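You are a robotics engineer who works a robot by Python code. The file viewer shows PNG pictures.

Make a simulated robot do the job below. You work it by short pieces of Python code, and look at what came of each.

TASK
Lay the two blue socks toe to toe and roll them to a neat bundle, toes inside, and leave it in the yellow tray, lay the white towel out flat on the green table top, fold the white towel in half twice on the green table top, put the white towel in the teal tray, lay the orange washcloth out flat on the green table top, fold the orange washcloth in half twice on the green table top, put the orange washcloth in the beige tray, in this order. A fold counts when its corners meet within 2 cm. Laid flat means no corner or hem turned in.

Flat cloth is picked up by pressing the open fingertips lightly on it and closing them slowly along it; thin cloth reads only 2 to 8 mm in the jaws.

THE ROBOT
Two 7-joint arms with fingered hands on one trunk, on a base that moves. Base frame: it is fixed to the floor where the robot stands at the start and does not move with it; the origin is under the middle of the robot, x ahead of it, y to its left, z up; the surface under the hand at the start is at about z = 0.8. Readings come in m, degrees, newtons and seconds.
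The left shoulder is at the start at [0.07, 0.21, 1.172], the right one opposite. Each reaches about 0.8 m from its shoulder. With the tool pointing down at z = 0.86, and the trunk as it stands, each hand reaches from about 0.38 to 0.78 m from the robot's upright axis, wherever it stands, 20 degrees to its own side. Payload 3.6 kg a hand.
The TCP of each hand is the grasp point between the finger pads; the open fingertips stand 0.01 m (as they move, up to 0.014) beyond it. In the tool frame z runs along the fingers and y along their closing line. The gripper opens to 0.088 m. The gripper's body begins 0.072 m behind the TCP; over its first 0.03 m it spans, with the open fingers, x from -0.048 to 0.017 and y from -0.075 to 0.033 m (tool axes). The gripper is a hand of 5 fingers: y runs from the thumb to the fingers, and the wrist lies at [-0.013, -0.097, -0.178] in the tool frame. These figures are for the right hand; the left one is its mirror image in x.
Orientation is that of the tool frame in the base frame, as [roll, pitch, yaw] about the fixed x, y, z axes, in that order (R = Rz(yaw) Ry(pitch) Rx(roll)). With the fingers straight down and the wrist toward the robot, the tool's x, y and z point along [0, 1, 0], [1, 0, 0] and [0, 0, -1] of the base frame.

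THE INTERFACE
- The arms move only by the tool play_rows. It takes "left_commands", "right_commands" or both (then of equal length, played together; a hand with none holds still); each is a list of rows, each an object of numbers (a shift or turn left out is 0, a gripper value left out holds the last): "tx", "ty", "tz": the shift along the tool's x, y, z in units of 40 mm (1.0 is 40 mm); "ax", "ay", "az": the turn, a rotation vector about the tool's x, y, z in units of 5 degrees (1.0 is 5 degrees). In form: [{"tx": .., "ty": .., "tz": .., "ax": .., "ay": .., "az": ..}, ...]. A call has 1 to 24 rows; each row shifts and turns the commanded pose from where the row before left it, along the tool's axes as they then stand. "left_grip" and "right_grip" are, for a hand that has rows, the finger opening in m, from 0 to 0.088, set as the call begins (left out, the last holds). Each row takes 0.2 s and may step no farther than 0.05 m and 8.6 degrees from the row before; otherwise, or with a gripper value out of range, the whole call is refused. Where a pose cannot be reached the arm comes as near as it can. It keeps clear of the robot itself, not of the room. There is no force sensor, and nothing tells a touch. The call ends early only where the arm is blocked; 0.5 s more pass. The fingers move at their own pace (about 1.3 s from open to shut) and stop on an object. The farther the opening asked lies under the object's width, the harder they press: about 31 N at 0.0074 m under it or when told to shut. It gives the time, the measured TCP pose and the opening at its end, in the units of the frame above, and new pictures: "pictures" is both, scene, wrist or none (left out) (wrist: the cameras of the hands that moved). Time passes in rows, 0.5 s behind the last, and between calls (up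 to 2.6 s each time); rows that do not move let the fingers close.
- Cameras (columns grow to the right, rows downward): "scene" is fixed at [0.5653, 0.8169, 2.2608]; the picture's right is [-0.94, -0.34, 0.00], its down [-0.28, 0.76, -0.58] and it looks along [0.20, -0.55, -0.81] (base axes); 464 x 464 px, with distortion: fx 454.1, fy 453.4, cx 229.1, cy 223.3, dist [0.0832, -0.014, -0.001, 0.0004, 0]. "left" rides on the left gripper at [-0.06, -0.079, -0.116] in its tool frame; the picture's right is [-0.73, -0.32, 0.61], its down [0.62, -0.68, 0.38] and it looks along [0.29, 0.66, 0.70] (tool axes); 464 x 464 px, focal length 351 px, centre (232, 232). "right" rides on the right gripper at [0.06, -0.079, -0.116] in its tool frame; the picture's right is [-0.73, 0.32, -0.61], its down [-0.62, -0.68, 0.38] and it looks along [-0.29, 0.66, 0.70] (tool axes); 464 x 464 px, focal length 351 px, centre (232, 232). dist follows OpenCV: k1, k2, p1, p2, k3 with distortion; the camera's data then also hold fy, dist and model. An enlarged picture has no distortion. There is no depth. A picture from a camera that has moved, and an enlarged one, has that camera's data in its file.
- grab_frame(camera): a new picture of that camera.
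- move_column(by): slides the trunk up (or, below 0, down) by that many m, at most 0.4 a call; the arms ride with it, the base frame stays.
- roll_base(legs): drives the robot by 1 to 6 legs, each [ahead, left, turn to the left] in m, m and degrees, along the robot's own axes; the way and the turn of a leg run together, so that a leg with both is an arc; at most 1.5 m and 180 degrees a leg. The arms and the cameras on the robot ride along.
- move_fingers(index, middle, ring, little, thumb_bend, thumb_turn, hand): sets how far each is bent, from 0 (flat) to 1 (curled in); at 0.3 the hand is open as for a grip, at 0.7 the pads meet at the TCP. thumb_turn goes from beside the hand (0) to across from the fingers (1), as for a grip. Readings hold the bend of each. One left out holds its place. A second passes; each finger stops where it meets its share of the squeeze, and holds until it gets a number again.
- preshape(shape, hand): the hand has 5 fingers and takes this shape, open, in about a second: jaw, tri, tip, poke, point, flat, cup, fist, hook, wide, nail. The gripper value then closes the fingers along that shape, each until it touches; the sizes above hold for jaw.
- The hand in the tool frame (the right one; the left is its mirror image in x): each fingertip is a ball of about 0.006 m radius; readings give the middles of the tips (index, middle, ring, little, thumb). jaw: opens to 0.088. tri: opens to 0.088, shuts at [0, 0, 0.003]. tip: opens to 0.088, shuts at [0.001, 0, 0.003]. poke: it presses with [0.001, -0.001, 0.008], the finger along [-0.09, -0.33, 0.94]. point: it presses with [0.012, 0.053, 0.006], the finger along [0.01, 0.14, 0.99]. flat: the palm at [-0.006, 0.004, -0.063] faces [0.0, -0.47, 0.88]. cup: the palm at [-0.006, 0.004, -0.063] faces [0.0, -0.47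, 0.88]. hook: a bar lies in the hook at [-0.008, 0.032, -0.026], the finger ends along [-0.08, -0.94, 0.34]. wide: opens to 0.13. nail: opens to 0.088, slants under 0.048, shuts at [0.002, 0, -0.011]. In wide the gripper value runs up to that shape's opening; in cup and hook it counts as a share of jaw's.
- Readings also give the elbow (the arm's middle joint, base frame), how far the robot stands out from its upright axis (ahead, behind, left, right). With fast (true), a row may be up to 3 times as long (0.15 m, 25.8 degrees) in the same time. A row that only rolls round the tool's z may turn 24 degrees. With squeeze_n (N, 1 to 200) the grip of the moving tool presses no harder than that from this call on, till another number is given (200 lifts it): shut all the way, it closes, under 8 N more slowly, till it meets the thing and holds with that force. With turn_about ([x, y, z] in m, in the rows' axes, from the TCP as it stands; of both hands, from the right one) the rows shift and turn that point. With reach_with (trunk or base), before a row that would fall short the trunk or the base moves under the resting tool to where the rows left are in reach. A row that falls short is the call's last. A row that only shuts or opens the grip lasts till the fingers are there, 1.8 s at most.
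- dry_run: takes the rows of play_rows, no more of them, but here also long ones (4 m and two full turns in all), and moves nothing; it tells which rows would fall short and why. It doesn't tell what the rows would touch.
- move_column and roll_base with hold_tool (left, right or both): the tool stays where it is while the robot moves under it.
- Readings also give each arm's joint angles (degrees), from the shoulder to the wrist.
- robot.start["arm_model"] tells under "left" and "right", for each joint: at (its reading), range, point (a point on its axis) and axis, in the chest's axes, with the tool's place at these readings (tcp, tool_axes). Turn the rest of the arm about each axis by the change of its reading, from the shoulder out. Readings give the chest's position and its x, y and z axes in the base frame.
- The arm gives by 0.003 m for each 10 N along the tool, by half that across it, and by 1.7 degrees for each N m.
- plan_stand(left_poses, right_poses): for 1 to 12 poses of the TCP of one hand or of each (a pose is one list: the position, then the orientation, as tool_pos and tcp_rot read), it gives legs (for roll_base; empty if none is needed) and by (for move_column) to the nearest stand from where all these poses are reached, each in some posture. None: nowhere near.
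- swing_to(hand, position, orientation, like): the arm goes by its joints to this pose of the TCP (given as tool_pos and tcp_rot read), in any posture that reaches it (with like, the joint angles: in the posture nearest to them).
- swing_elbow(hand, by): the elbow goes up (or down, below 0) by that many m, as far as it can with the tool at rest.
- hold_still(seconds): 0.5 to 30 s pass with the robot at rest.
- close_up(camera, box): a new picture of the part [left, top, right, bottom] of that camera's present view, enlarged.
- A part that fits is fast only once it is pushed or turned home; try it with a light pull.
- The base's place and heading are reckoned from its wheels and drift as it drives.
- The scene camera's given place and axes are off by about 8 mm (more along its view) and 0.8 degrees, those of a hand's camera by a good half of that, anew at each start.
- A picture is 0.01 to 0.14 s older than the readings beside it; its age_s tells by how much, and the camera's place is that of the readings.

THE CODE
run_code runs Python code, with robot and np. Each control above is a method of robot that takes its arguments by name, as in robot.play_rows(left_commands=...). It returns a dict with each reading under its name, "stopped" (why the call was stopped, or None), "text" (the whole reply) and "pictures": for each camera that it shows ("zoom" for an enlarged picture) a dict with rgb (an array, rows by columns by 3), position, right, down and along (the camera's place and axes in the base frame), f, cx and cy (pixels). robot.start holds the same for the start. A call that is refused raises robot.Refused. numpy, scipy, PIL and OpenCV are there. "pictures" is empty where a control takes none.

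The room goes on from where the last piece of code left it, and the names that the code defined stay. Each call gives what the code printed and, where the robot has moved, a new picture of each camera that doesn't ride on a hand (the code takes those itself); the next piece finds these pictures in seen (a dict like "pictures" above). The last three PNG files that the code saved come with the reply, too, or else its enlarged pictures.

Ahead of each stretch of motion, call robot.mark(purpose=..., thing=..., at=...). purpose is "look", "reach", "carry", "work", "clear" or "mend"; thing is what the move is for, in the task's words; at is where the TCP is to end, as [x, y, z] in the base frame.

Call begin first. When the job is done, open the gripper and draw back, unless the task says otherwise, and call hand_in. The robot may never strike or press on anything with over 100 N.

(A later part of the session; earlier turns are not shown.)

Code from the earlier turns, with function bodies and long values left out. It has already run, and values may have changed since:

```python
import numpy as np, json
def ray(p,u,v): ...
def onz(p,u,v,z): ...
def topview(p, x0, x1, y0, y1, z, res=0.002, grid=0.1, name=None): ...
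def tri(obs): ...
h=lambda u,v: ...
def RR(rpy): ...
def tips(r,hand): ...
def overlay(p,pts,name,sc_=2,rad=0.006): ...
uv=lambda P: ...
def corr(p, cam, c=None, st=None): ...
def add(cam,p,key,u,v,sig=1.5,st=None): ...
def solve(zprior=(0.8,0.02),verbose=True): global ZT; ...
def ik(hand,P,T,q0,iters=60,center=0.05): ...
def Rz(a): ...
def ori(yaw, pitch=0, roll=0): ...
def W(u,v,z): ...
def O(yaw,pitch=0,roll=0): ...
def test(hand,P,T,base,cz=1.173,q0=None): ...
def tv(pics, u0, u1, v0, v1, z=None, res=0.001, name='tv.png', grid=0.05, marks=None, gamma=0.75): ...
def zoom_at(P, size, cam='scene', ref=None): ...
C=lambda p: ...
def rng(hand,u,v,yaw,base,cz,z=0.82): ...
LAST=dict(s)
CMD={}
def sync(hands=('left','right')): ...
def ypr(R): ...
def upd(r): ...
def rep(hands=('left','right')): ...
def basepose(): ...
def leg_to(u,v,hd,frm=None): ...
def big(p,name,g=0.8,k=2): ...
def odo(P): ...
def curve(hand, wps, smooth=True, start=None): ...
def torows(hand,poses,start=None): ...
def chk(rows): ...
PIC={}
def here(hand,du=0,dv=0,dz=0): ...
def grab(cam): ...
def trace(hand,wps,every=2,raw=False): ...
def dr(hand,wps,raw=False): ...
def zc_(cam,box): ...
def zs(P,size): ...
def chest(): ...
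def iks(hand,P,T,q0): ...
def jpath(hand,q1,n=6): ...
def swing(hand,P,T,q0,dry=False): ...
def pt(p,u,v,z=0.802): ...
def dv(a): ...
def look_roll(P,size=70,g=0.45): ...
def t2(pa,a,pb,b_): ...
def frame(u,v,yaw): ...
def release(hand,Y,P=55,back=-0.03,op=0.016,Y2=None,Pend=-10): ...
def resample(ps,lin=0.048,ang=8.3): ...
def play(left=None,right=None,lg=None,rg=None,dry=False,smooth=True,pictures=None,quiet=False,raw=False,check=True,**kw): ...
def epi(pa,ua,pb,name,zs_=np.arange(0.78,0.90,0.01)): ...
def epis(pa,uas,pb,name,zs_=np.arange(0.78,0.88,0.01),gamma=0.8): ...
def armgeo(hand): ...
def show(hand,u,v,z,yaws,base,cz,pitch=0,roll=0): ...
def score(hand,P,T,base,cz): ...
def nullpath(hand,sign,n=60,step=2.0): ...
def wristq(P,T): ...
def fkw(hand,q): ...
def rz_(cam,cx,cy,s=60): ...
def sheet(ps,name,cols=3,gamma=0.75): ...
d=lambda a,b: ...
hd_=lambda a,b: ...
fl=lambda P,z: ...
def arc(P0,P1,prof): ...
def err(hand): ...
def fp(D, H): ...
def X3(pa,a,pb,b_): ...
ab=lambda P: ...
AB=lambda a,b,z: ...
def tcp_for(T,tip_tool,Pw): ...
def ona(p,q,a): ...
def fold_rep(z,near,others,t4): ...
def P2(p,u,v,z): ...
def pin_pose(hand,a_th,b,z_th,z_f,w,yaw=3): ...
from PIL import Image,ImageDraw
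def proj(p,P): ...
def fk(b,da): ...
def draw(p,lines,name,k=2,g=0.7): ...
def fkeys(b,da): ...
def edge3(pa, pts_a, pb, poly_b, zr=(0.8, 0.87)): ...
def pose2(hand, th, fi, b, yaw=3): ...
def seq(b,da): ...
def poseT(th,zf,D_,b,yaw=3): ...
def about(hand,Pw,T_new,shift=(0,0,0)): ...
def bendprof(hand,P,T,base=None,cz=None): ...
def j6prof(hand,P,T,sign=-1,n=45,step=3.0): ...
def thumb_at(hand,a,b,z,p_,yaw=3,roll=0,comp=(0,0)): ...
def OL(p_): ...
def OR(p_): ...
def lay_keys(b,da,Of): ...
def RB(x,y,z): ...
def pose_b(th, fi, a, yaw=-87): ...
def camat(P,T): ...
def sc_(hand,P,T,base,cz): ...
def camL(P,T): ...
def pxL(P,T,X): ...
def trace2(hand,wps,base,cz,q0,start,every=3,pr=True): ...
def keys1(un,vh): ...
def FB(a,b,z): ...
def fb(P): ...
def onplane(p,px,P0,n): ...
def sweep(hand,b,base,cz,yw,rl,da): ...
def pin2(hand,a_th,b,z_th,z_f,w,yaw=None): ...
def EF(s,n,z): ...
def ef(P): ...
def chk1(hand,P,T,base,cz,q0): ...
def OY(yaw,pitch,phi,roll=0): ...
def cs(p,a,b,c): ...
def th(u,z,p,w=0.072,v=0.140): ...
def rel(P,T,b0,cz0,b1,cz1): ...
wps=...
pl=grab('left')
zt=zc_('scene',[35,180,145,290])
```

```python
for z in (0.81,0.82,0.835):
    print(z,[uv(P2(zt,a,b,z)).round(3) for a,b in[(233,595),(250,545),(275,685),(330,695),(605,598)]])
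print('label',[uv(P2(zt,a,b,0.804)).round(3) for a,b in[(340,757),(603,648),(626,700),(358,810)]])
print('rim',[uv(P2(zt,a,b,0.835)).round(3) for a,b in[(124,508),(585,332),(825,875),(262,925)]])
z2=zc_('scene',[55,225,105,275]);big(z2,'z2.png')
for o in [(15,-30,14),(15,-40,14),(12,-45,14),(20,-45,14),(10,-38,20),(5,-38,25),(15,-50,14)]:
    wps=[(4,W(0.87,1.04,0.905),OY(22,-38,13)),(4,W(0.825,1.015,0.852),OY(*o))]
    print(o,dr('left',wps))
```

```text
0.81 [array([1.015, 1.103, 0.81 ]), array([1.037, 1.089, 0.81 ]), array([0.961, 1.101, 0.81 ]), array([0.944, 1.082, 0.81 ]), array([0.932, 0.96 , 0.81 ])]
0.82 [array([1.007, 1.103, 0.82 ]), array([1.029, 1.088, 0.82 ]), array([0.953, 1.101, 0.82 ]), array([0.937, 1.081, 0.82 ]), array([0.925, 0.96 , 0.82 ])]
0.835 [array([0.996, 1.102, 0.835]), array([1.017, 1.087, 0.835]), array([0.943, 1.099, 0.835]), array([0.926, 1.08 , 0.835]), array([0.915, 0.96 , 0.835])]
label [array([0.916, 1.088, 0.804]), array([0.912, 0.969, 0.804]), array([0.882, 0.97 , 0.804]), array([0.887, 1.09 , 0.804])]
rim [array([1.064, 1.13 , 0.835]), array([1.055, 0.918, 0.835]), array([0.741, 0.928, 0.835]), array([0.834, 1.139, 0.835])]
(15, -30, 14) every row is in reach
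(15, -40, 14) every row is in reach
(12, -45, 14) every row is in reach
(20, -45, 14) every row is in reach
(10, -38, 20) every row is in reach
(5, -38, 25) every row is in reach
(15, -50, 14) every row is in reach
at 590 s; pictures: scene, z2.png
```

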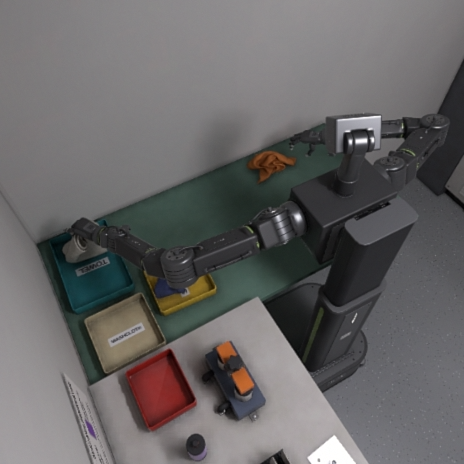

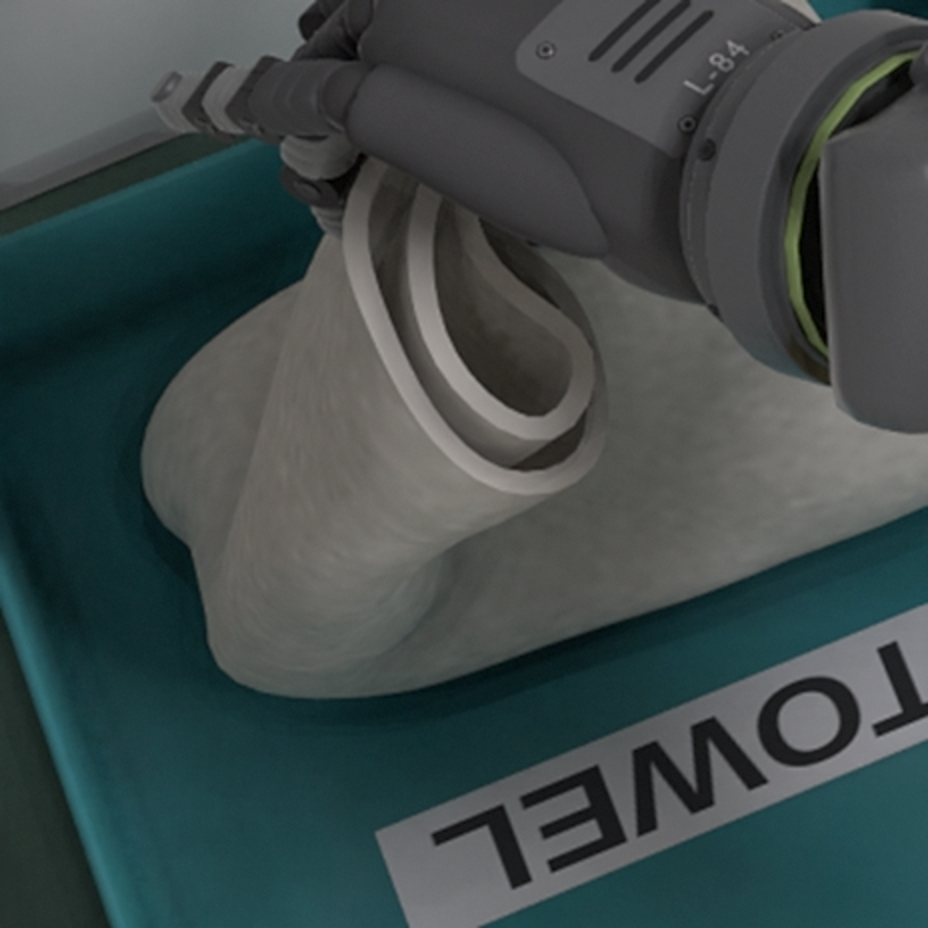

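```python
play(left=[(4,W(0.872,1.042,0.908),OY(20,-42,13)),(2,W(0.843,1.04,0.88),OY(15,-43,14))],pictures='wrist')
zt=zc_('scene',[45,215,125,295]);big(zt,'zt.png');big(PIC['left'],'pl.png')
```

```text
t 593.3 stopped None base [0.454 0.295 0.1  ] chest z 1.1493
  left [0.843  1.0391 0.8812] [ 24.5 -43.9  10.2] err mm [ 0.  -0.9  1.2] w 0.0 q [151, 129, -138, 72, -50, 14, 95] elb [0.458 0.758 0.985] bend [0.69, 0.71, 0.71, 0.45, 0.66, 1.0] tipz [0.8794 0.882  0.8847 0.9179 0.868 ]
at 593 s; pictures: scene, zt.png, pl.png
```

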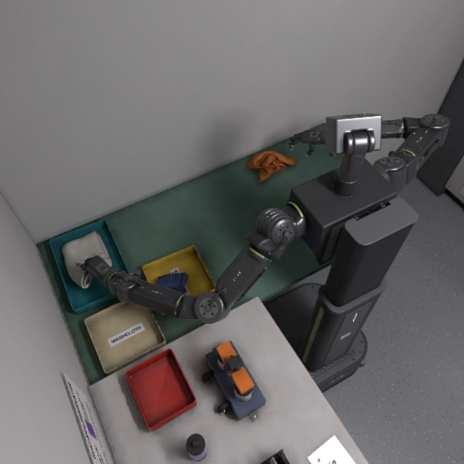

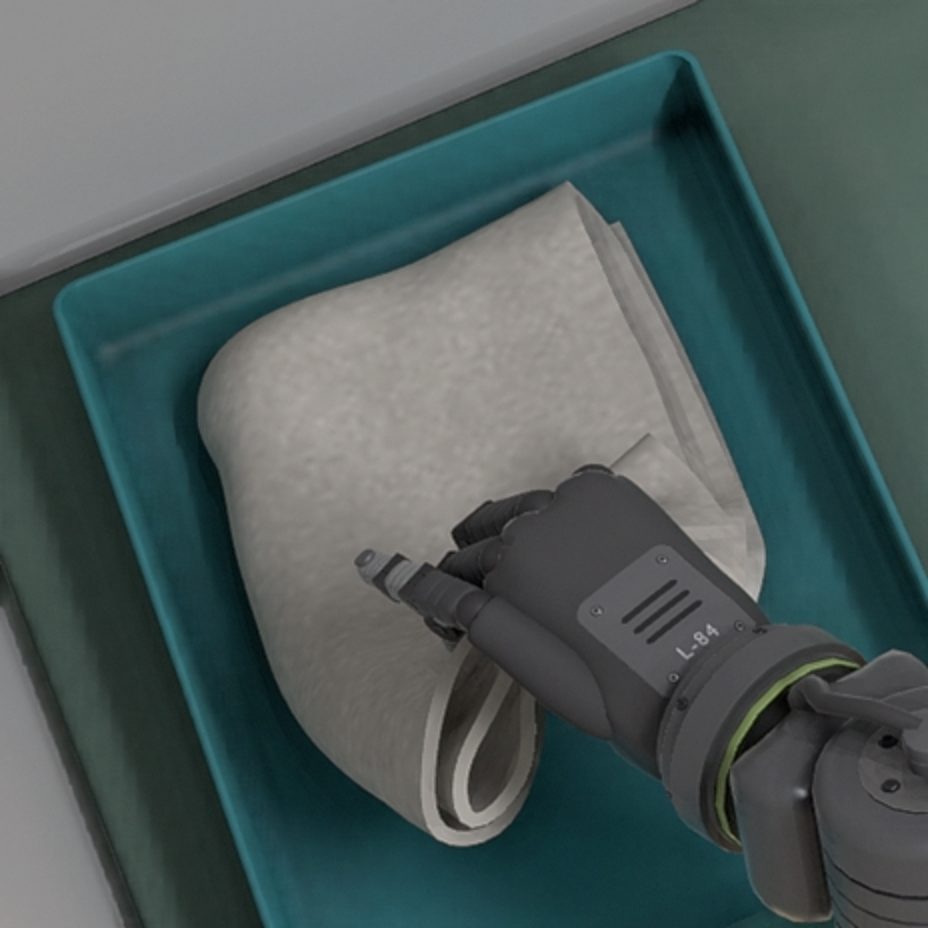

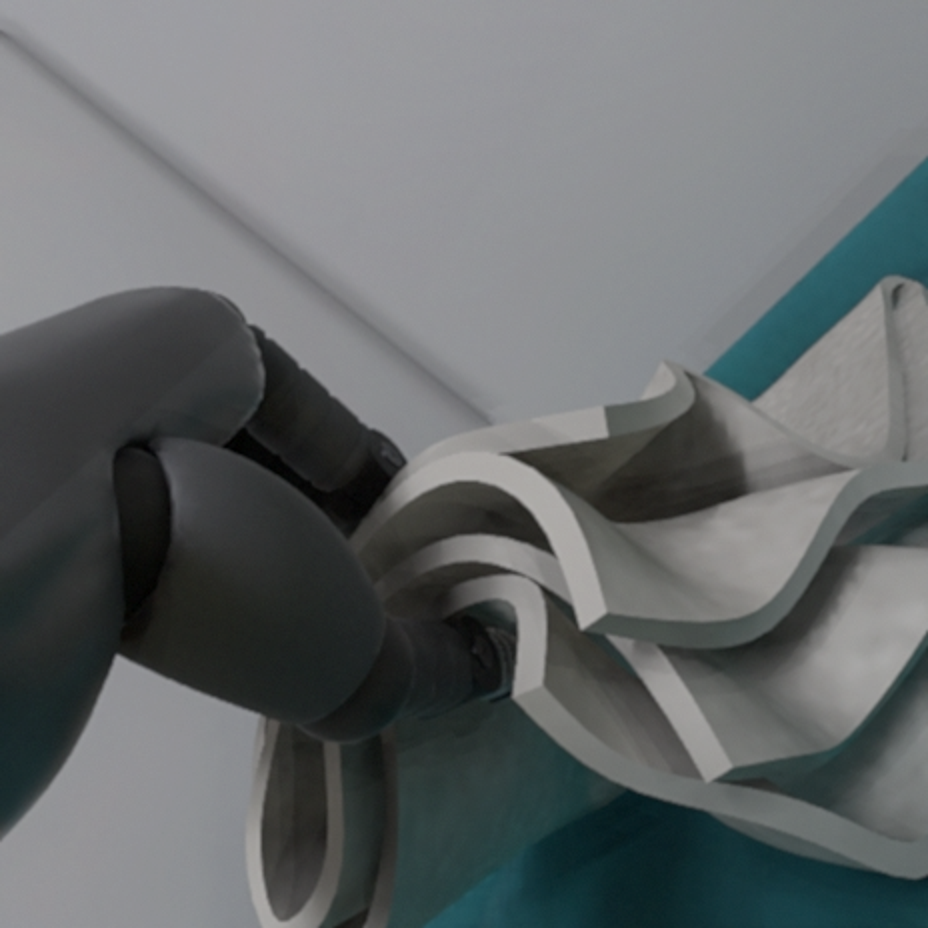

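```python
for z in (0.81,0.825,0.84):
    print(z,[uv(P2(zt,a,b,z)).round(3) for a,b in[(460,843),(300,725),(200,410),(570,183),(620,222),(765,560),(650,435)]])
pl=PIC['left']
for a,b in [((462,843),(285,925))]:
    print(X3(zt,h(*a),pl,h(*b)))
z2=zc_('scene',[170,270,290,390]);big(z2,'z2.png')
draw(zt,[([np.array(t) for t in tips(LAST,'left')],'red')],'zt.png')
```

```text
0.81 [array([0.825, 1.082, 0.81 ]), array([0.889, 1.112, 0.81 ]), array([1.016, 1.105, 0.81 ]), array([1.043, 0.97 , 0.81 ]), array([1.02 , 0.961, 0.81 ]), array([0.874, 0.965, 0.81 ]), array([0.936, 0.981, 0.81 ])]
0.825 [array([0.816, 1.081, 0.825]), array([0.879, 1.111, 0.825]), array([1.005, 1.103, 0.825]), array([1.031, 0.971, 0.825]), array([1.008, 0.962, 0.825]), array([0.864, 0.965, 0.825]), array([0.926, 0.981, 0.825])]
0.84 [array([0.807, 1.08 , 0.84 ]), array([0.869, 1.109, 0.84 ]), array([0.994, 1.102, 0.84 ]), array([1.019, 0.971, 0.84 ]), array([0.997, 0.962, 0.84 ]), array([0.854, 0.966, 0.84 ]), array([0.915, 0.981, 0.84 ])]
(array([1.2963, 0.3192, 0.8689]), 0.0002)
at 593 s; pictures: z2.png, zt.png
```

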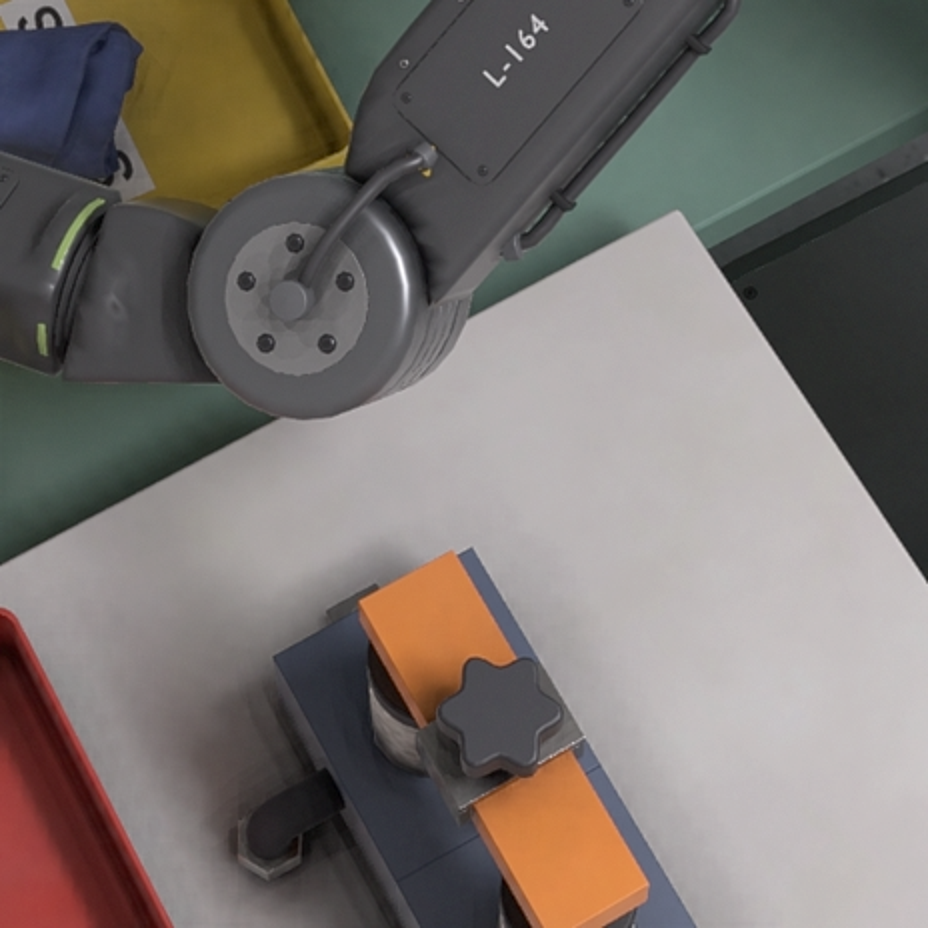

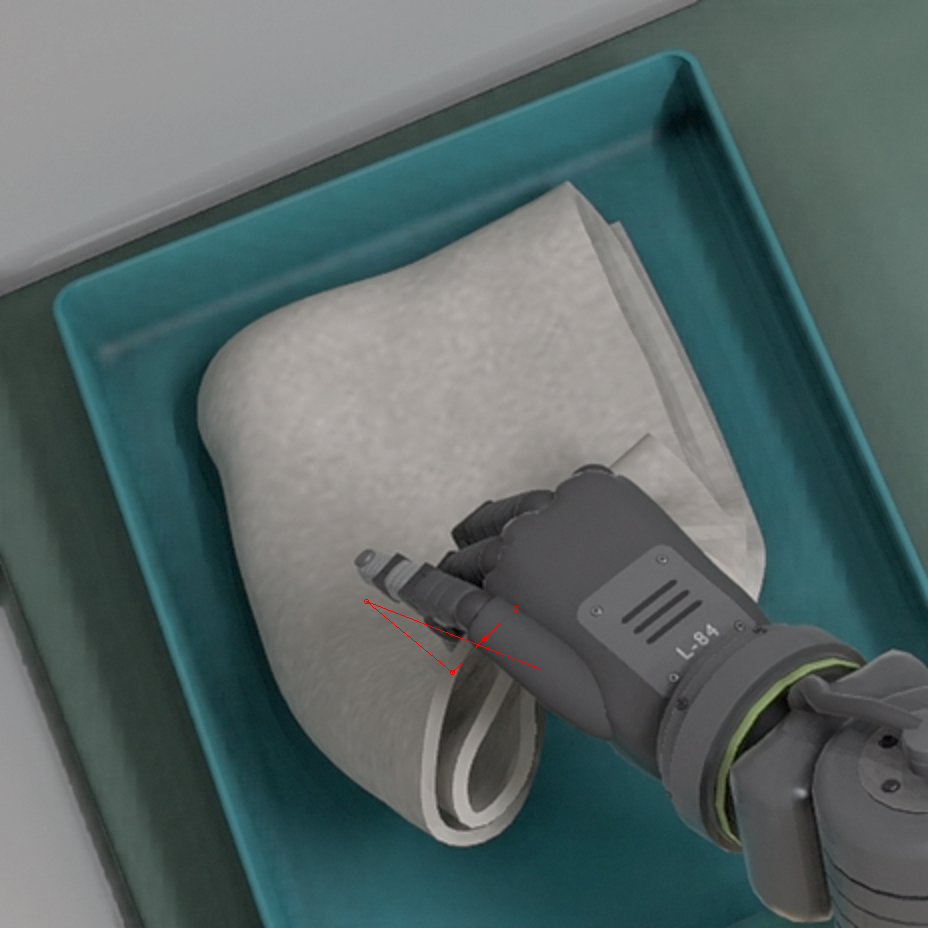

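```python
for z in (0.94,0.98,1.0): print([uv(P2(z2,a,b,z)).round(3) for a,b in[(360,600),(455,552)]])
print(uv(P2(z2,473,549,0.875)))
for o in [(8,-43,14),(3,-43,12),(0,-45,10)]:
    wps=[(4,W(0.805,1.018,0.852),OY(*o))]
    print(dr('left',wps));trace('left',wps,2)
```

```text
[array([0.364, 0.799, 0.94 ]), array([0.363, 0.757, 0.94 ])]
[array([0.35 , 0.804, 0.98 ]), array([0.349, 0.765, 0.98 ])]
[array([0.343, 0.807, 1.   ]), array([0.342, 0.768, 1.   ])]
[0.382 0.739 0.875]
every row is in reach
2 [ 149.  132. -136.   72.  -46.   20.   88.] 0.0 0.0 elb [0.446 0.75  0.975] wr [0.643 0.961 0.928]
4 [ 147.  134. -134.   72.  -40.   25.   80.] 0.0 0.0 elb [0.434 0.742 0.97 ] wr [0.621 0.961 0.914]
every row is in reach
2 [ 151.  131. -136.   69.  -44.   25.   86.] 0.0 0.0 elb [0.452 0.752 0.976] wr [0.64  0.972 0.929]
4 [ 150.  132. -134.   64.  -39.   36.   79.] 0.0 0.0 elb [0.448 0.75  0.975] wr [0.615 0.983 0.915]
every row is in reach
2 [ 153.  131. -135.   66.  -43.   30.   84.] 0.0 0.0 elb [0.458 0.753 0.974] wr [0.637 0.98  0.926]
4 [ 155.  130. -135.   57.  -38.   46.   77.] 0.0 0.0 elb [0.465 0.755 0.974] wr [0.611 0.999 0.909]
at 593 s; pictures: scene
```

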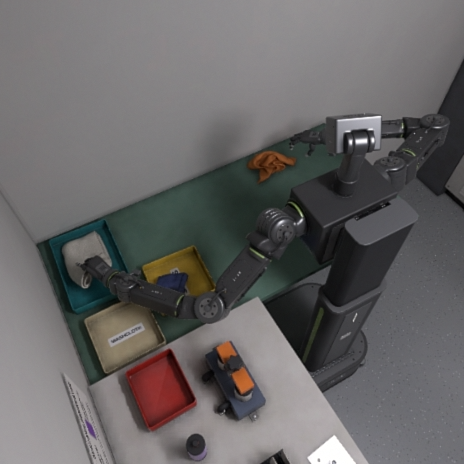

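```python
play(left=[(5,W(0.806,1.018,0.853),OY(3,-43,12))],pictures='wrist')
zt=zc_('scene',[45,220,130,305]);big(zt,'zt.png');big(PIC['left'],'pl.png')
```

```text
t 595.0 stopped None base [0.454 0.295 0.1  ] chest z 1.1493
  left [0.8049 1.019  0.8537] [ 11.4 -43.6   9. ] err mm [-1.1  1.   0.7] w 0.0 q [153, 133, -132, 64, -46, 38, 82] elb [0.455 0.743 0.968] bend [0.69, 0.71, 0.72, 0.45, 0.66, 1.0] tipz [0.8519 0.8543 0.8552 0.8897 0.8404]
at 595 s; pictures: scene, zt.png, pl.png
```

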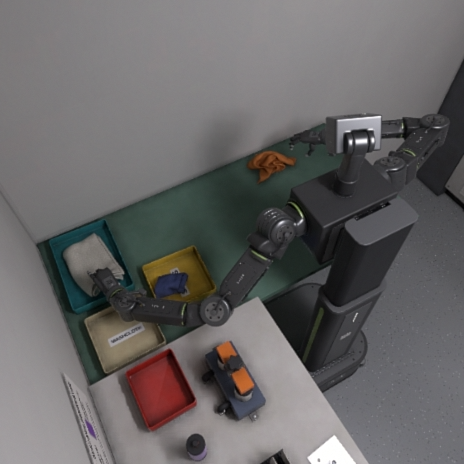

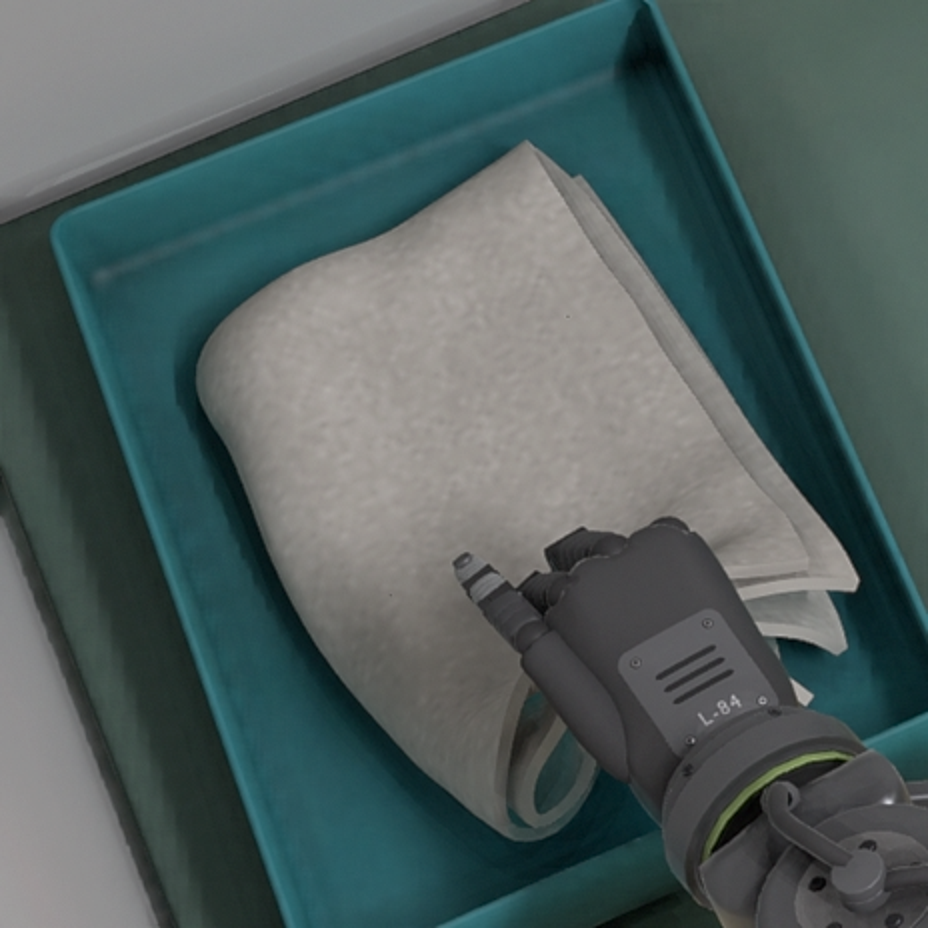

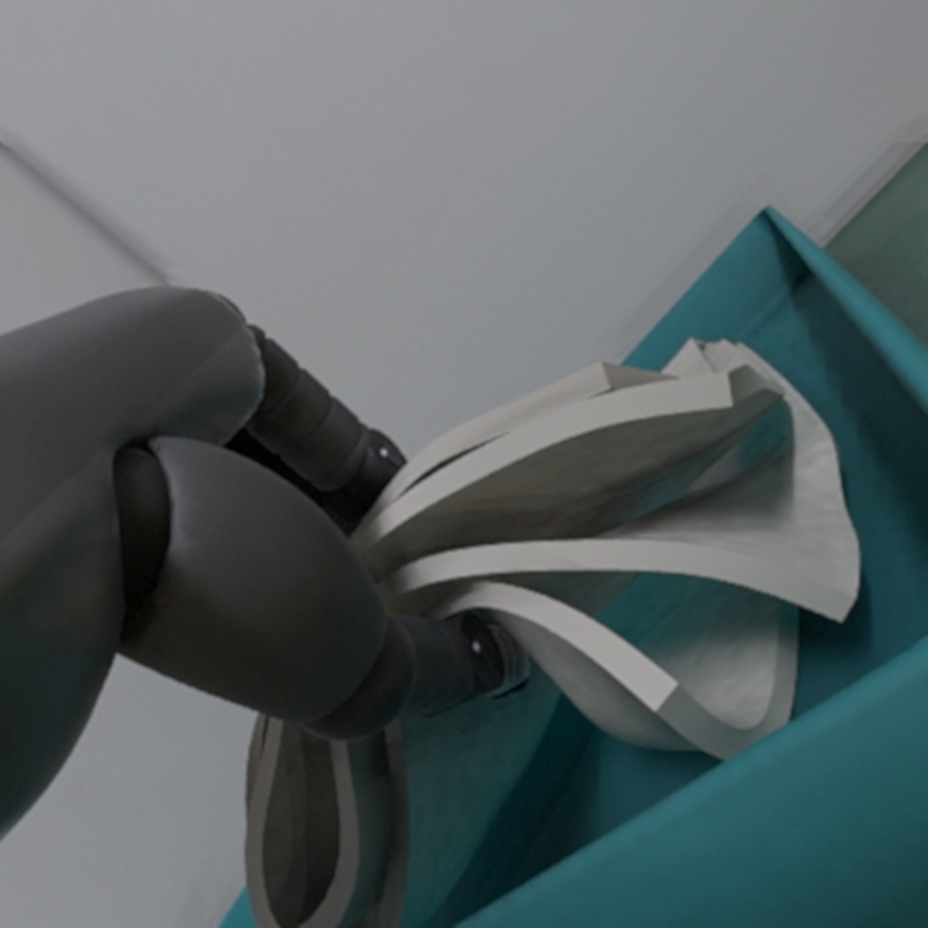

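```python
T=CMD['left'][1];P=CMD['left'][0]
p1=P+W(0.003,0,-0.003)
wps=[(3,p1,T),(2,p1,T),(4,p1-0.035*T[:,2],T),(4,p1-0.05*T[:,2]+W(0,-0.005,0.06),T)]
print(dr('left',wps));trace('left',wps,3)
robot.mark(purpose='clear',thing='white towel',at=list(wps[-1][1]))
play(left=wps,lg=0.04,pictures='wrist')
zt=zc_('scene',[45,220,135,310]);big(zt,'zt.png');big(PIC['left'],'pl.png')
```

```text
every row is in reach
3 [ 151.  132. -135.   64.  -40.   36.   79.] 0.0 0.0 elb [0.452 0.751 0.973] wr [0.619 0.983 0.913]
6 [ 150.  132. -135.   65.  -38.   36.   79.] 0.0 0.0 elb [0.448 0.751 0.976] wr [0.616 0.982 0.915]
9 [ 139.  132. -130.   72.  -33.   33.   80.] 0.0 0.0 elb [0.416 0.752 0.995] wr [0.596 0.975 0.938]
12 [ 124.  130. -123.   81.  -25.   28.   82.] 0.0 0.0 elb [0.388 0.76  1.036] wr [0.588 0.968 0.986]
t 598.8 stopped None base [0.454 0.295 0.1  ] chest z 1.1502
  left [0.7733 1.002  0.9449] [ 11.5 -43.6   8.9] err mm [-3.   1.1 -0.9] w 0.0403 q [131, 133, -117, 84, -47, 32, 99] elb [0.389 0.748 1.016] bend [0.52, 0.52, 0.52, 0.51, 0.51, 1.0] tipz [0.9593 0.9613 0.9657 0.9771 0.9252]
at 599 s; pictures: scene, zt.png, pl.png
```

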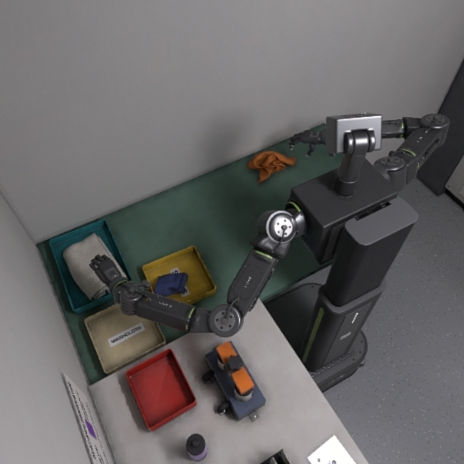

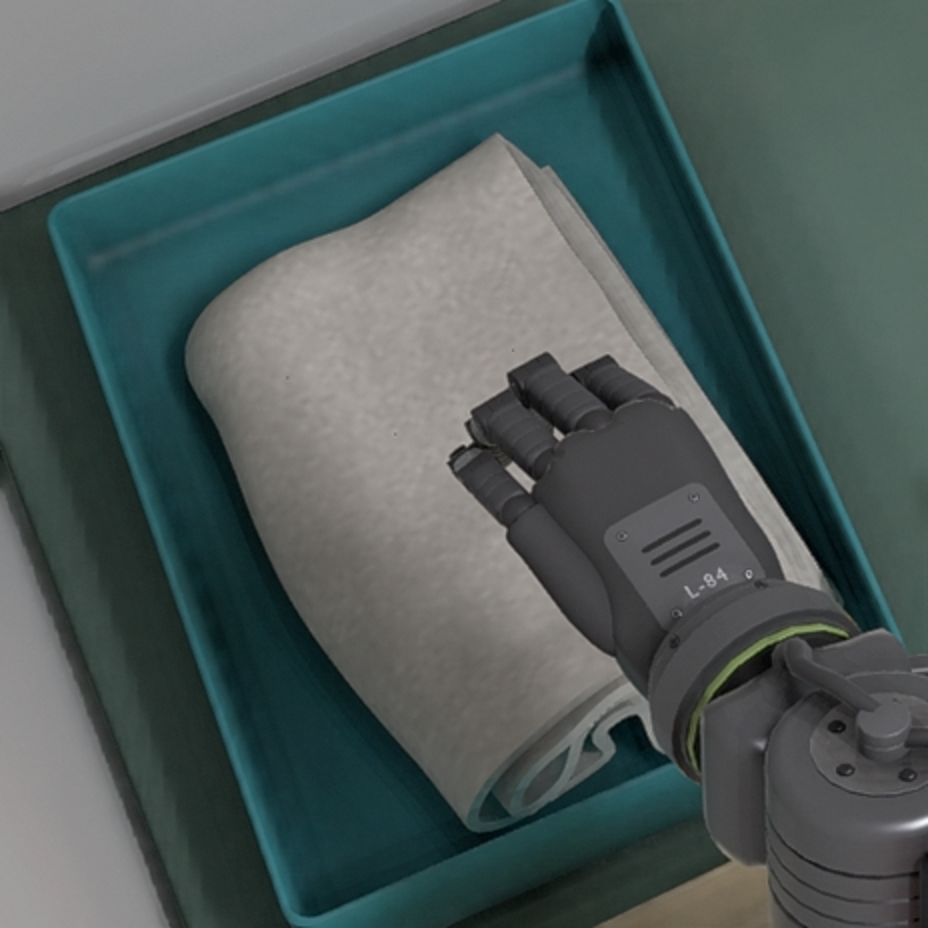

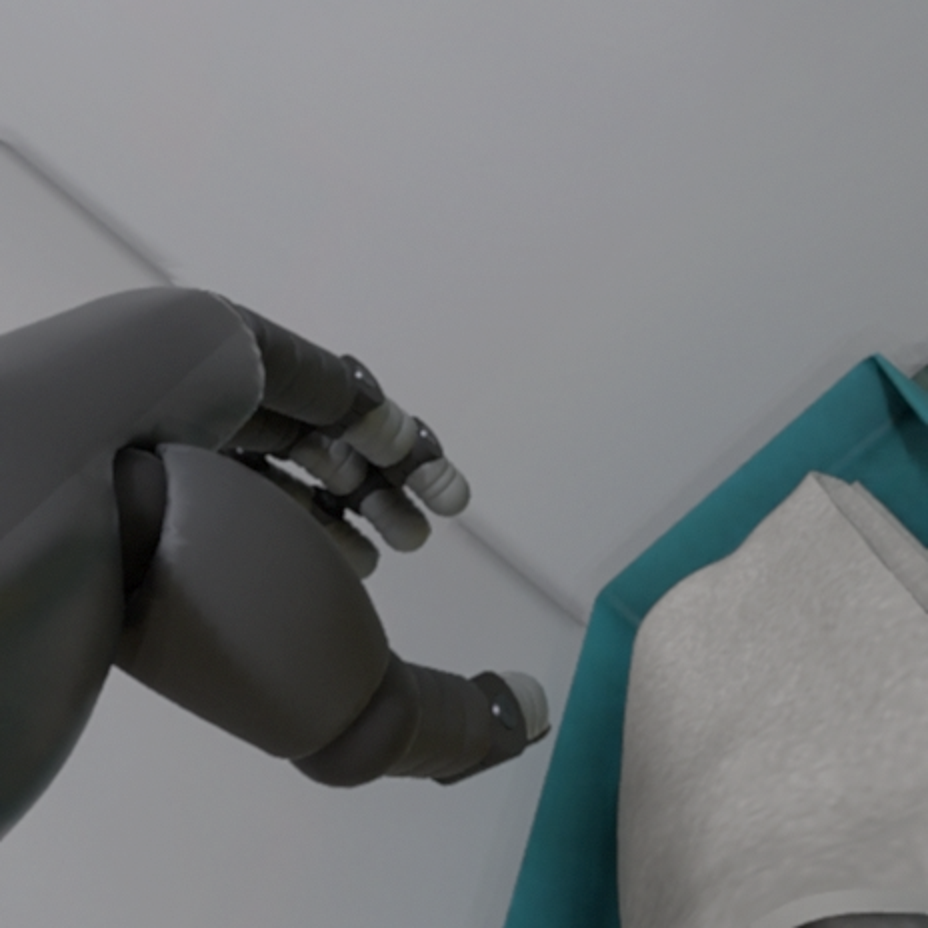

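```python
z3=zc_('scene',[170,270,290,390]);big(z3,'z2.png')
d_=np.abs(z3['rgb'].astype(int)-z2['rgb'].astype(int)).max(2)
Image.fromarray(np.clip(d_*4,0,255).astype('uint8')).resize((928,928)).save('df.png')
```

```text
at 599 s; pictures: z2.png, df.png
```

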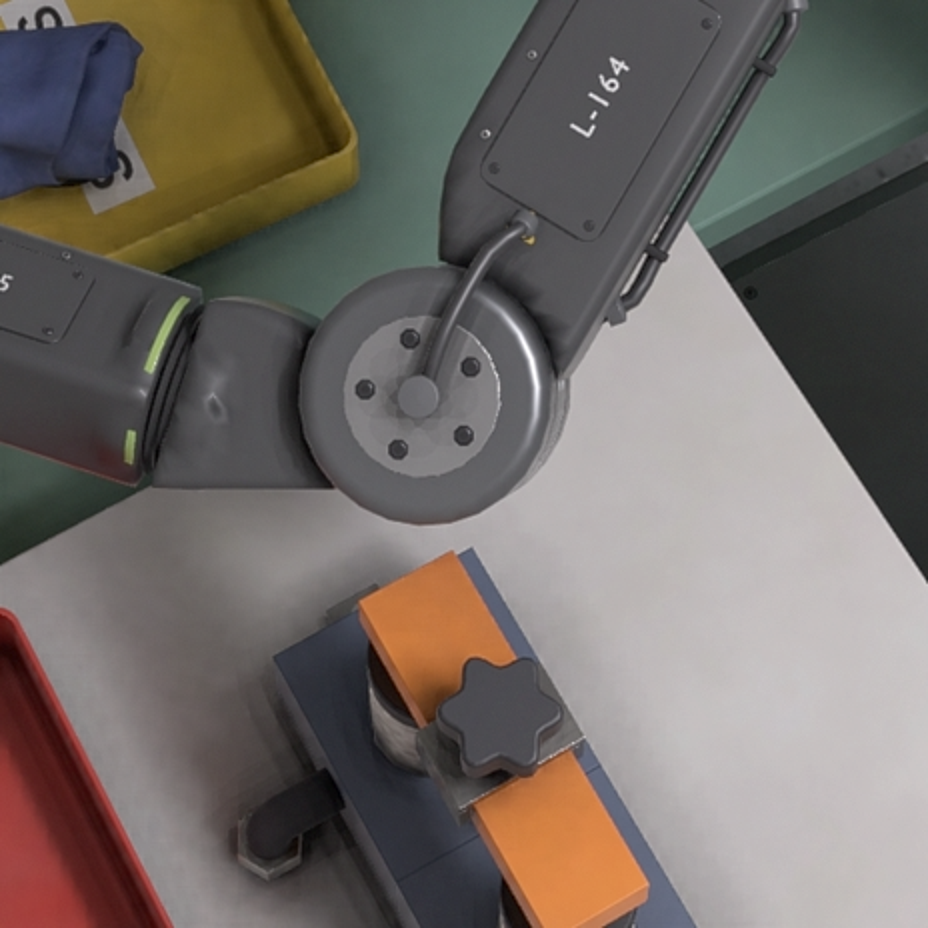

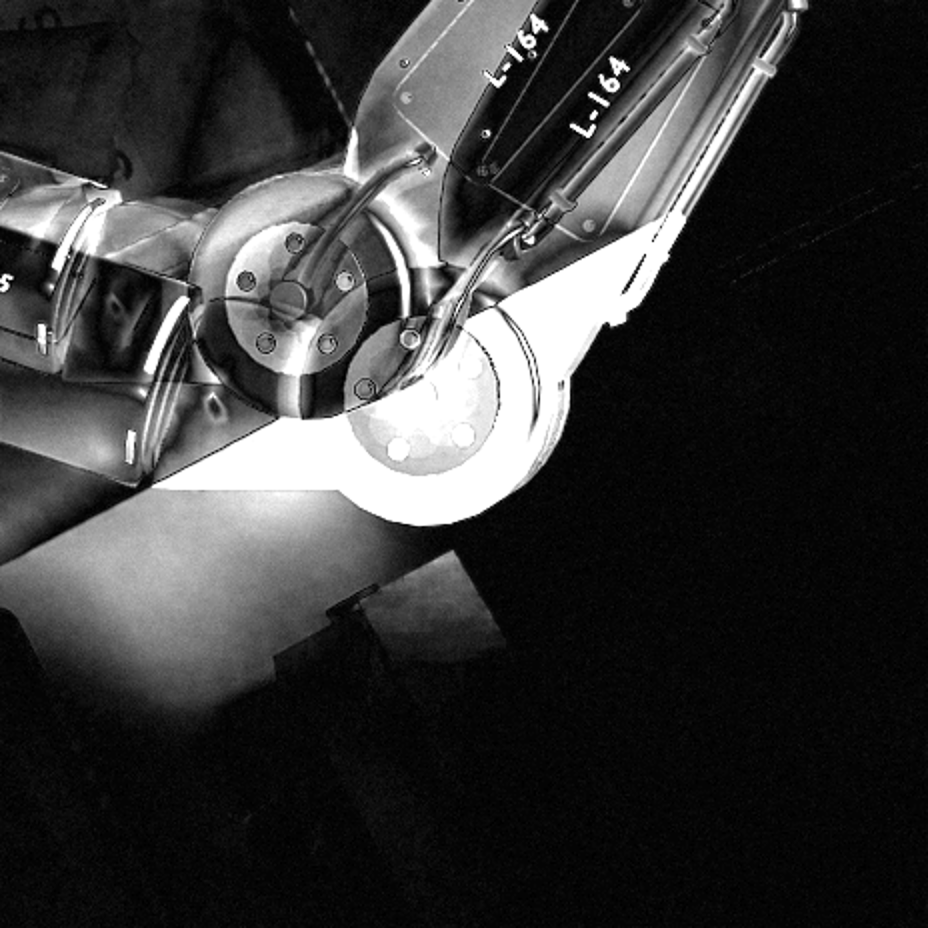

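```python
for P1,o in [(W(0.90,0.86,1.02),(10,-40,10)),(W(0.92,0.85,1.0),(25,-35,10)),(W(0.90,0.85,1.05),(0,-35,5))]:
    wps=[(3,W(0.83,0.97,0.99),OY(5,-43,12)),(4,P1,OY(*o))]
    print(dr('left',wps));trace('left',wps,1)
```

```text
every row is in reach
1 [ 125.  129. -118.   87.  -43.   25.  100.] 0.0 0.0 elb [0.389 0.761 1.039] wr [0.605 0.958 1.026]
2 [ 119.  126. -116.   91.  -39.   19.  102.] 0.0 0.0 elb [0.39  0.77  1.061] wr [0.623 0.945 1.041]
3 [ 112.  123. -114.   95.  -36.   12.  103.] 0.0 0.0 elb [0.393 0.778 1.083] wr [0.642 0.929 1.053]
4 [ 102.  120. -110.   99.  -33.    4.  106.] 0.0 0.0 elb [0.399 0.786 1.112] wr [0.661 0.908 1.065]
5 [  90.  117. -103.  105.  -29.   -5.  108.] 0.0 0.0 elb [0.409 0.793 1.143] wr [0.68  0.88  1.077]
6 [ 76. 115. -94. 111. -22. -14. 107.] 0.0 0.0 elb [0.423 0.797 1.172] wr [0.699 0.847 1.086]
7 [ 66. 113. -85. 117. -13. -23. 102.] 0.0 0.0 elb [0.441 0.801 1.189] wr [0.718 0.809 1.094]
every row is in reach
1 [ 124.  129. -117.   87.  -43.   25.  101.] 0.0 0.0 elb [0.388 0.761 1.04 ] wr [0.604 0.959 1.028]
2 [ 118.  126. -116.   91.  -39.   19.  102.] 0.0 0.0 elb [0.389 0.77  1.063] wr [0.622 0.945 1.044]
3 [ 112.  123. -114.   95.  -36.   12.  103.] 0.0 0.0 elb [0.393 0.778 1.083] wr [0.642 0.929 1.053]
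4 [  94.  118. -107.  102.  -32.   -4.  110.] 0.0 0.0 elb [0.404 0.79  1.132] wr [0.668 0.895 1.064]
5 [ 72. 114. -94. 109. -20. -19. 108.] 0.0 0.0 elb [0.43  0.799 1.178] wr [0.698 0.854 1.074]
6 [ 59. 110. -81. 115.  -6. -33. 100.] 0.0 0.0 elb [0.459 0.805 1.194] wr [0.729 0.808 1.082]
7 [ 54. 104. -72. 120.   5. -48.  91.] 0.0 0.0 elb [0.492 0.812 1.183] wr [0.764 0.757 1.09 ]
every row is in reach
1 [ 125.  129. -118.   87.  -43.   25.  100.] 0.0 0.0 elb [0.39  0.76  1.037] wr [0.605 0.959 1.024]
2 [ 119.  126. -117.   90.  -39.   19.  101.] 0.0 0.0 elb [0.39  0.769 1.059] wr [0.623 0.945 1.038]
3 [ 112.  123. -114.   95.  -36.   12.  103.] 0.0 0.0 elb [0.393 0.778 1.083] wr [0.642 0.929 1.053]
4 [ 101.  120. -108.   97.  -32.   10.  106.] 0.0 0.0 elb [0.402 0.788 1.116] wr [0.66  0.919 1.075]
5 [ 87. 117. -98. 101. -29.   7. 109.] 0.0 0.0 elb [0.412 0.794 1.151] wr [0.679 0.901 1.097]
6 [ 71. 116. -85. 105. -25.   4. 113.] 0.0 0.0 elb [0.425 0.797 1.187] wr [0.698 0.876 1.119]
7 [ 53. 116. -70. 110. -19.   1. 114.] 0.0 0.0 elb [0.443 0.795 1.223] wr [0.718 0.847 1.14 ]
at 599 s; pictures: scene
```

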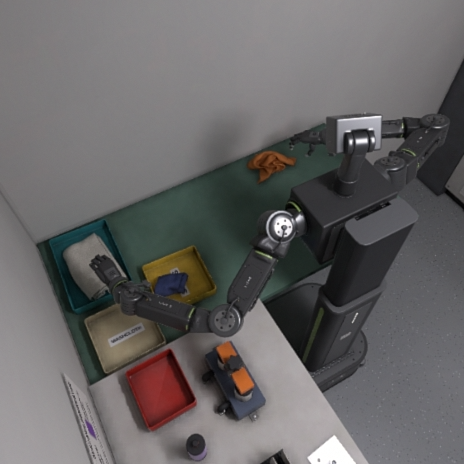

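```python
wps=[(3,W(0.85,0.985,0.995),OY(7,-43,12)),(4,W(0.94,0.87,1.02),OY(22,-35,10))]
robot.mark(purpose='clear',thing='white towel',at=list(wps[-1][1]))
play(left=wps)
zt=zc_('scene',[45,220,140,315]);big(zt,'zt.png')
z2=zc_('scene',[80,260,130,310]);big(z2,'z2.png')
```

```text
t 600.9 stopped None base [0.454 0.295 0.1  ] chest z 1.147
  left [0.9372 0.8711 1.0211] [ 27.8 -35.7   8.2] err mm [-2.8  1.1  1.1] w 0.0403 q [34, 107, -53, 114, 7, -39, 94] elb [0.503 0.804 1.215] bend [0.52, 0.52, 0.52, 0.51, 0.51, 1.0] tipz [1.0327 1.0344 1.0389 1.0509 1.004 ]
at 601 s; pictures: scene, zt.png, z2.png
```

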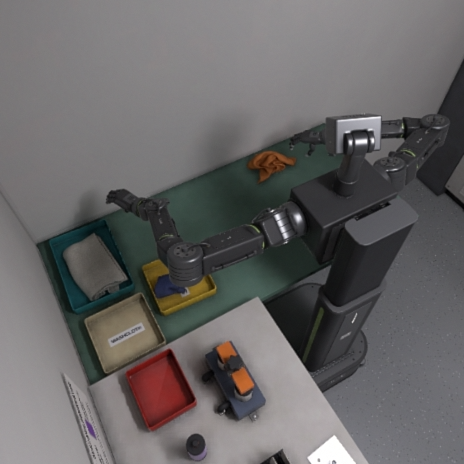

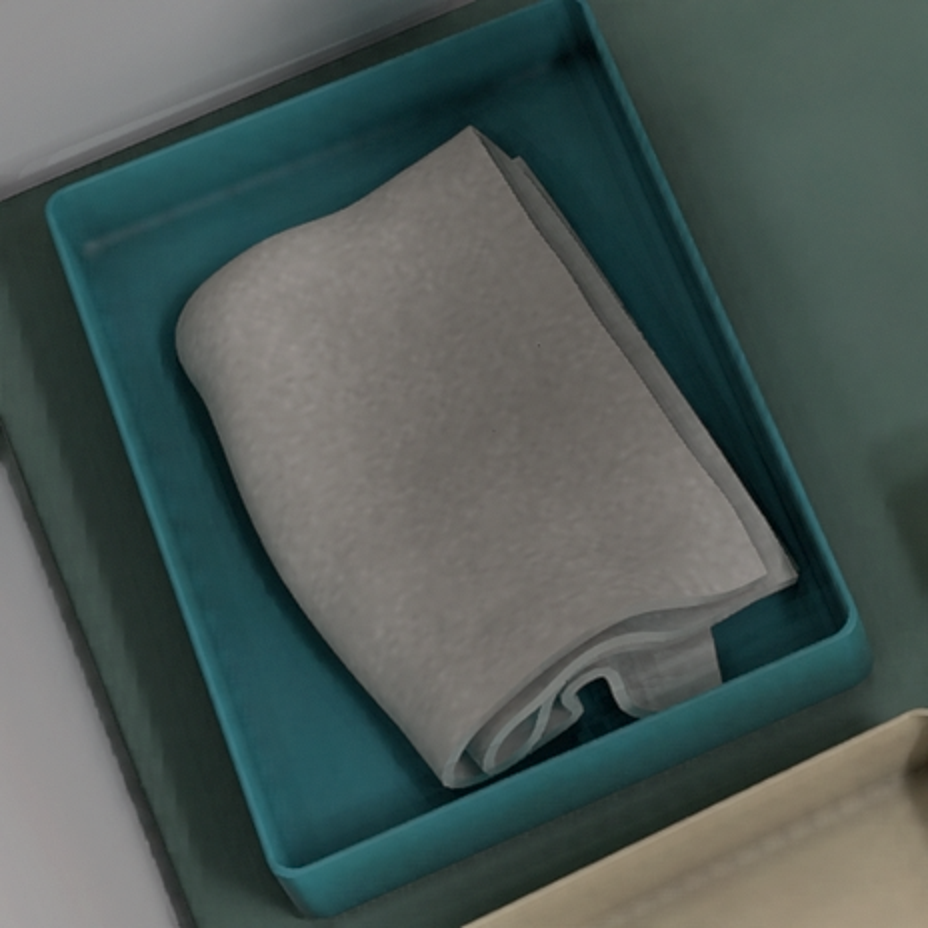

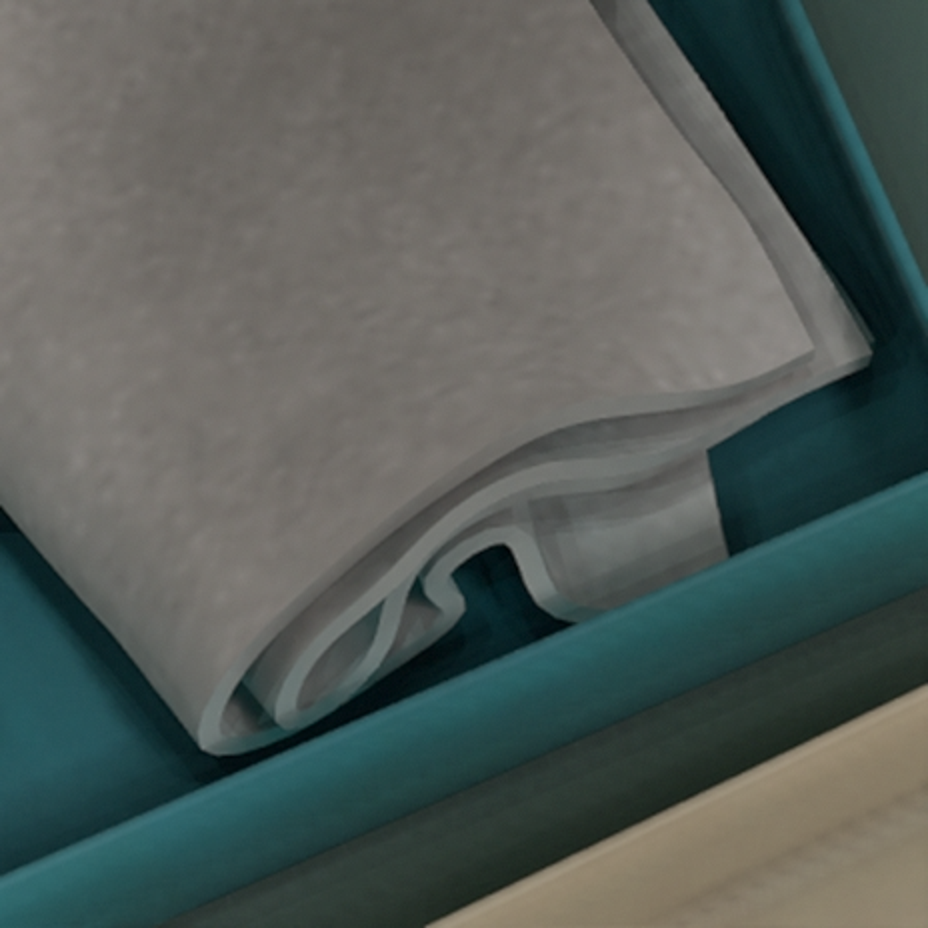

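```python
for nm,(a,b),z in [('top',(812,352),0.824),('2nd',(870,358),0.818),('3rd',(875,345),0.813),('bot side edge',(708,452),0.81),('bot side edge2',(728,555),0.809),('bot hem',(570,615),0.809),('ripple foot',(545,595),0.81),('ripple top',(495,535),0.825),('3rd hem',(600,485),0.82),('3rd hem',(760,420),0.812),('rim',(730,556),0.835),('rim',(400,695),0.835),('rim',(920,475),0.835)]:
    print(nm,uv(P2(z2,a,b,z)).round(4))
for y in (45,60,75,90):
    wps=[(6,W(0.76,0.99,0.90),O(y,-15,0)),(3,W(0.755,0.995,0.818),O(y,-20,0)),(3,W(0.775,0.955,0.818),O(y,-20,0))]
    print(y,dr('left',wps));trace('left',wps,3)
```

```text
top [0.783 0.95  0.824]
2nd [0.78  0.94  0.818]
3rd [0.785 0.938 0.813]
bot side edge [0.781 0.975 0.81 ]
bot side edge2 [0.759 0.979 0.809]
bot hem [0.761 1.01  0.809]
ripple foot [0.767 1.013 0.81 ]
ripple top [0.775 1.016 0.825]
3rd hem [0.778 0.995 0.82 ]
3rd hem [0.781 0.963 0.812]
rim [0.743 0.979 0.835]
rim [0.746 1.043 0.835]
rim [0.742 0.942 0.835]
45 every row is in reach
3 [ 44. 119. -77. 110.   6. -25. 106.] 0.0 0.0 elb [0.441 0.789 1.24 ] wr [0.68  0.86  1.086]
6 [ 43. 117. -86. 101.  17. -19. 104.] 0.0 0.0 elb [0.449 0.795 1.229] wr [0.652 0.9   1.047]
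9 [  73.  109. -118.   94.  -16.  -24.  127.] 0.0 0.0 elb [0.448 0.806 1.155] wr [0.639 0.896 0.952]
12 [  64.  107. -111.  102.  -12.  -33.  126.] 0.0 0.0 elb [0.463 0.809 1.164] wr [0.659 0.856 0.952]
60 every row is in reach
3 [ 42. 118. -75. 113.  11. -34. 107.] 0.0 0.0 elb [0.449 0.792 1.24 ] wr [0.691 0.844 1.085]
6 [ 42. 115. -81. 105.  26. -37. 106.] 0.0 0.0 elb [0.459 0.799 1.224] wr [0.679 0.875 1.047]
9 [  51.  104. -101.   98.    0.  -41.  129.] 0.0 0.0 elb [0.484 0.812 1.172] wr [0.668 0.87  0.952]
12 [ 50. 103. -98. 105.   3. -49. 127.] 0.0 0.0 elb [0.492 0.814 1.168] wr [0.688 0.83  0.952]
75 every row is in reach
3 [ 41. 116. -72. 114.  15. -44. 108.] 0.0 0.0 elb [0.458 0.795 1.237] wr [0.705 0.829 1.084]
6 [ 41. 111. -76. 105.  33. -54. 110.] 0.0 0.0 elb [0.476 0.805 1.212] wr [0.712 0.858 1.047]
9 [ 40. 100. -88.  99.  15. -55. 129.] 0.0 0.0 elb [0.508 0.815 1.167] wr [0.704 0.852 0.952]
12 [ 40.  98. -85. 105.  15. -64. 128.] 0.0 0.0 elb [0.516 0.816 1.159] wr [0.724 0.812 0.952]
90 every row is in reach
3 [ 39. 114. -68. 115.  19. -54. 109.] 0.0 0.0 elb [0.469 0.799 1.231] wr [0.721 0.816 1.083]
6 [ 33. 106. -66. 102.  40. -69. 116.] 0.0 0.0 elb [0.502 0.81  1.201] wr [0.747 0.85  1.047]
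9 [ 26.  96. -70.  96.  27. -68. 129.] 0.0 0.0 elb [0.532 0.816 1.153] wr [0.742 0.843 0.952]
12 [ 25.  93. -65. 101.  26. -77. 129.] 0.0 0.0 elb [0.54  0.816 1.141] wr [0.762 0.803 0.952]
at 601 s; pictures: scene
```

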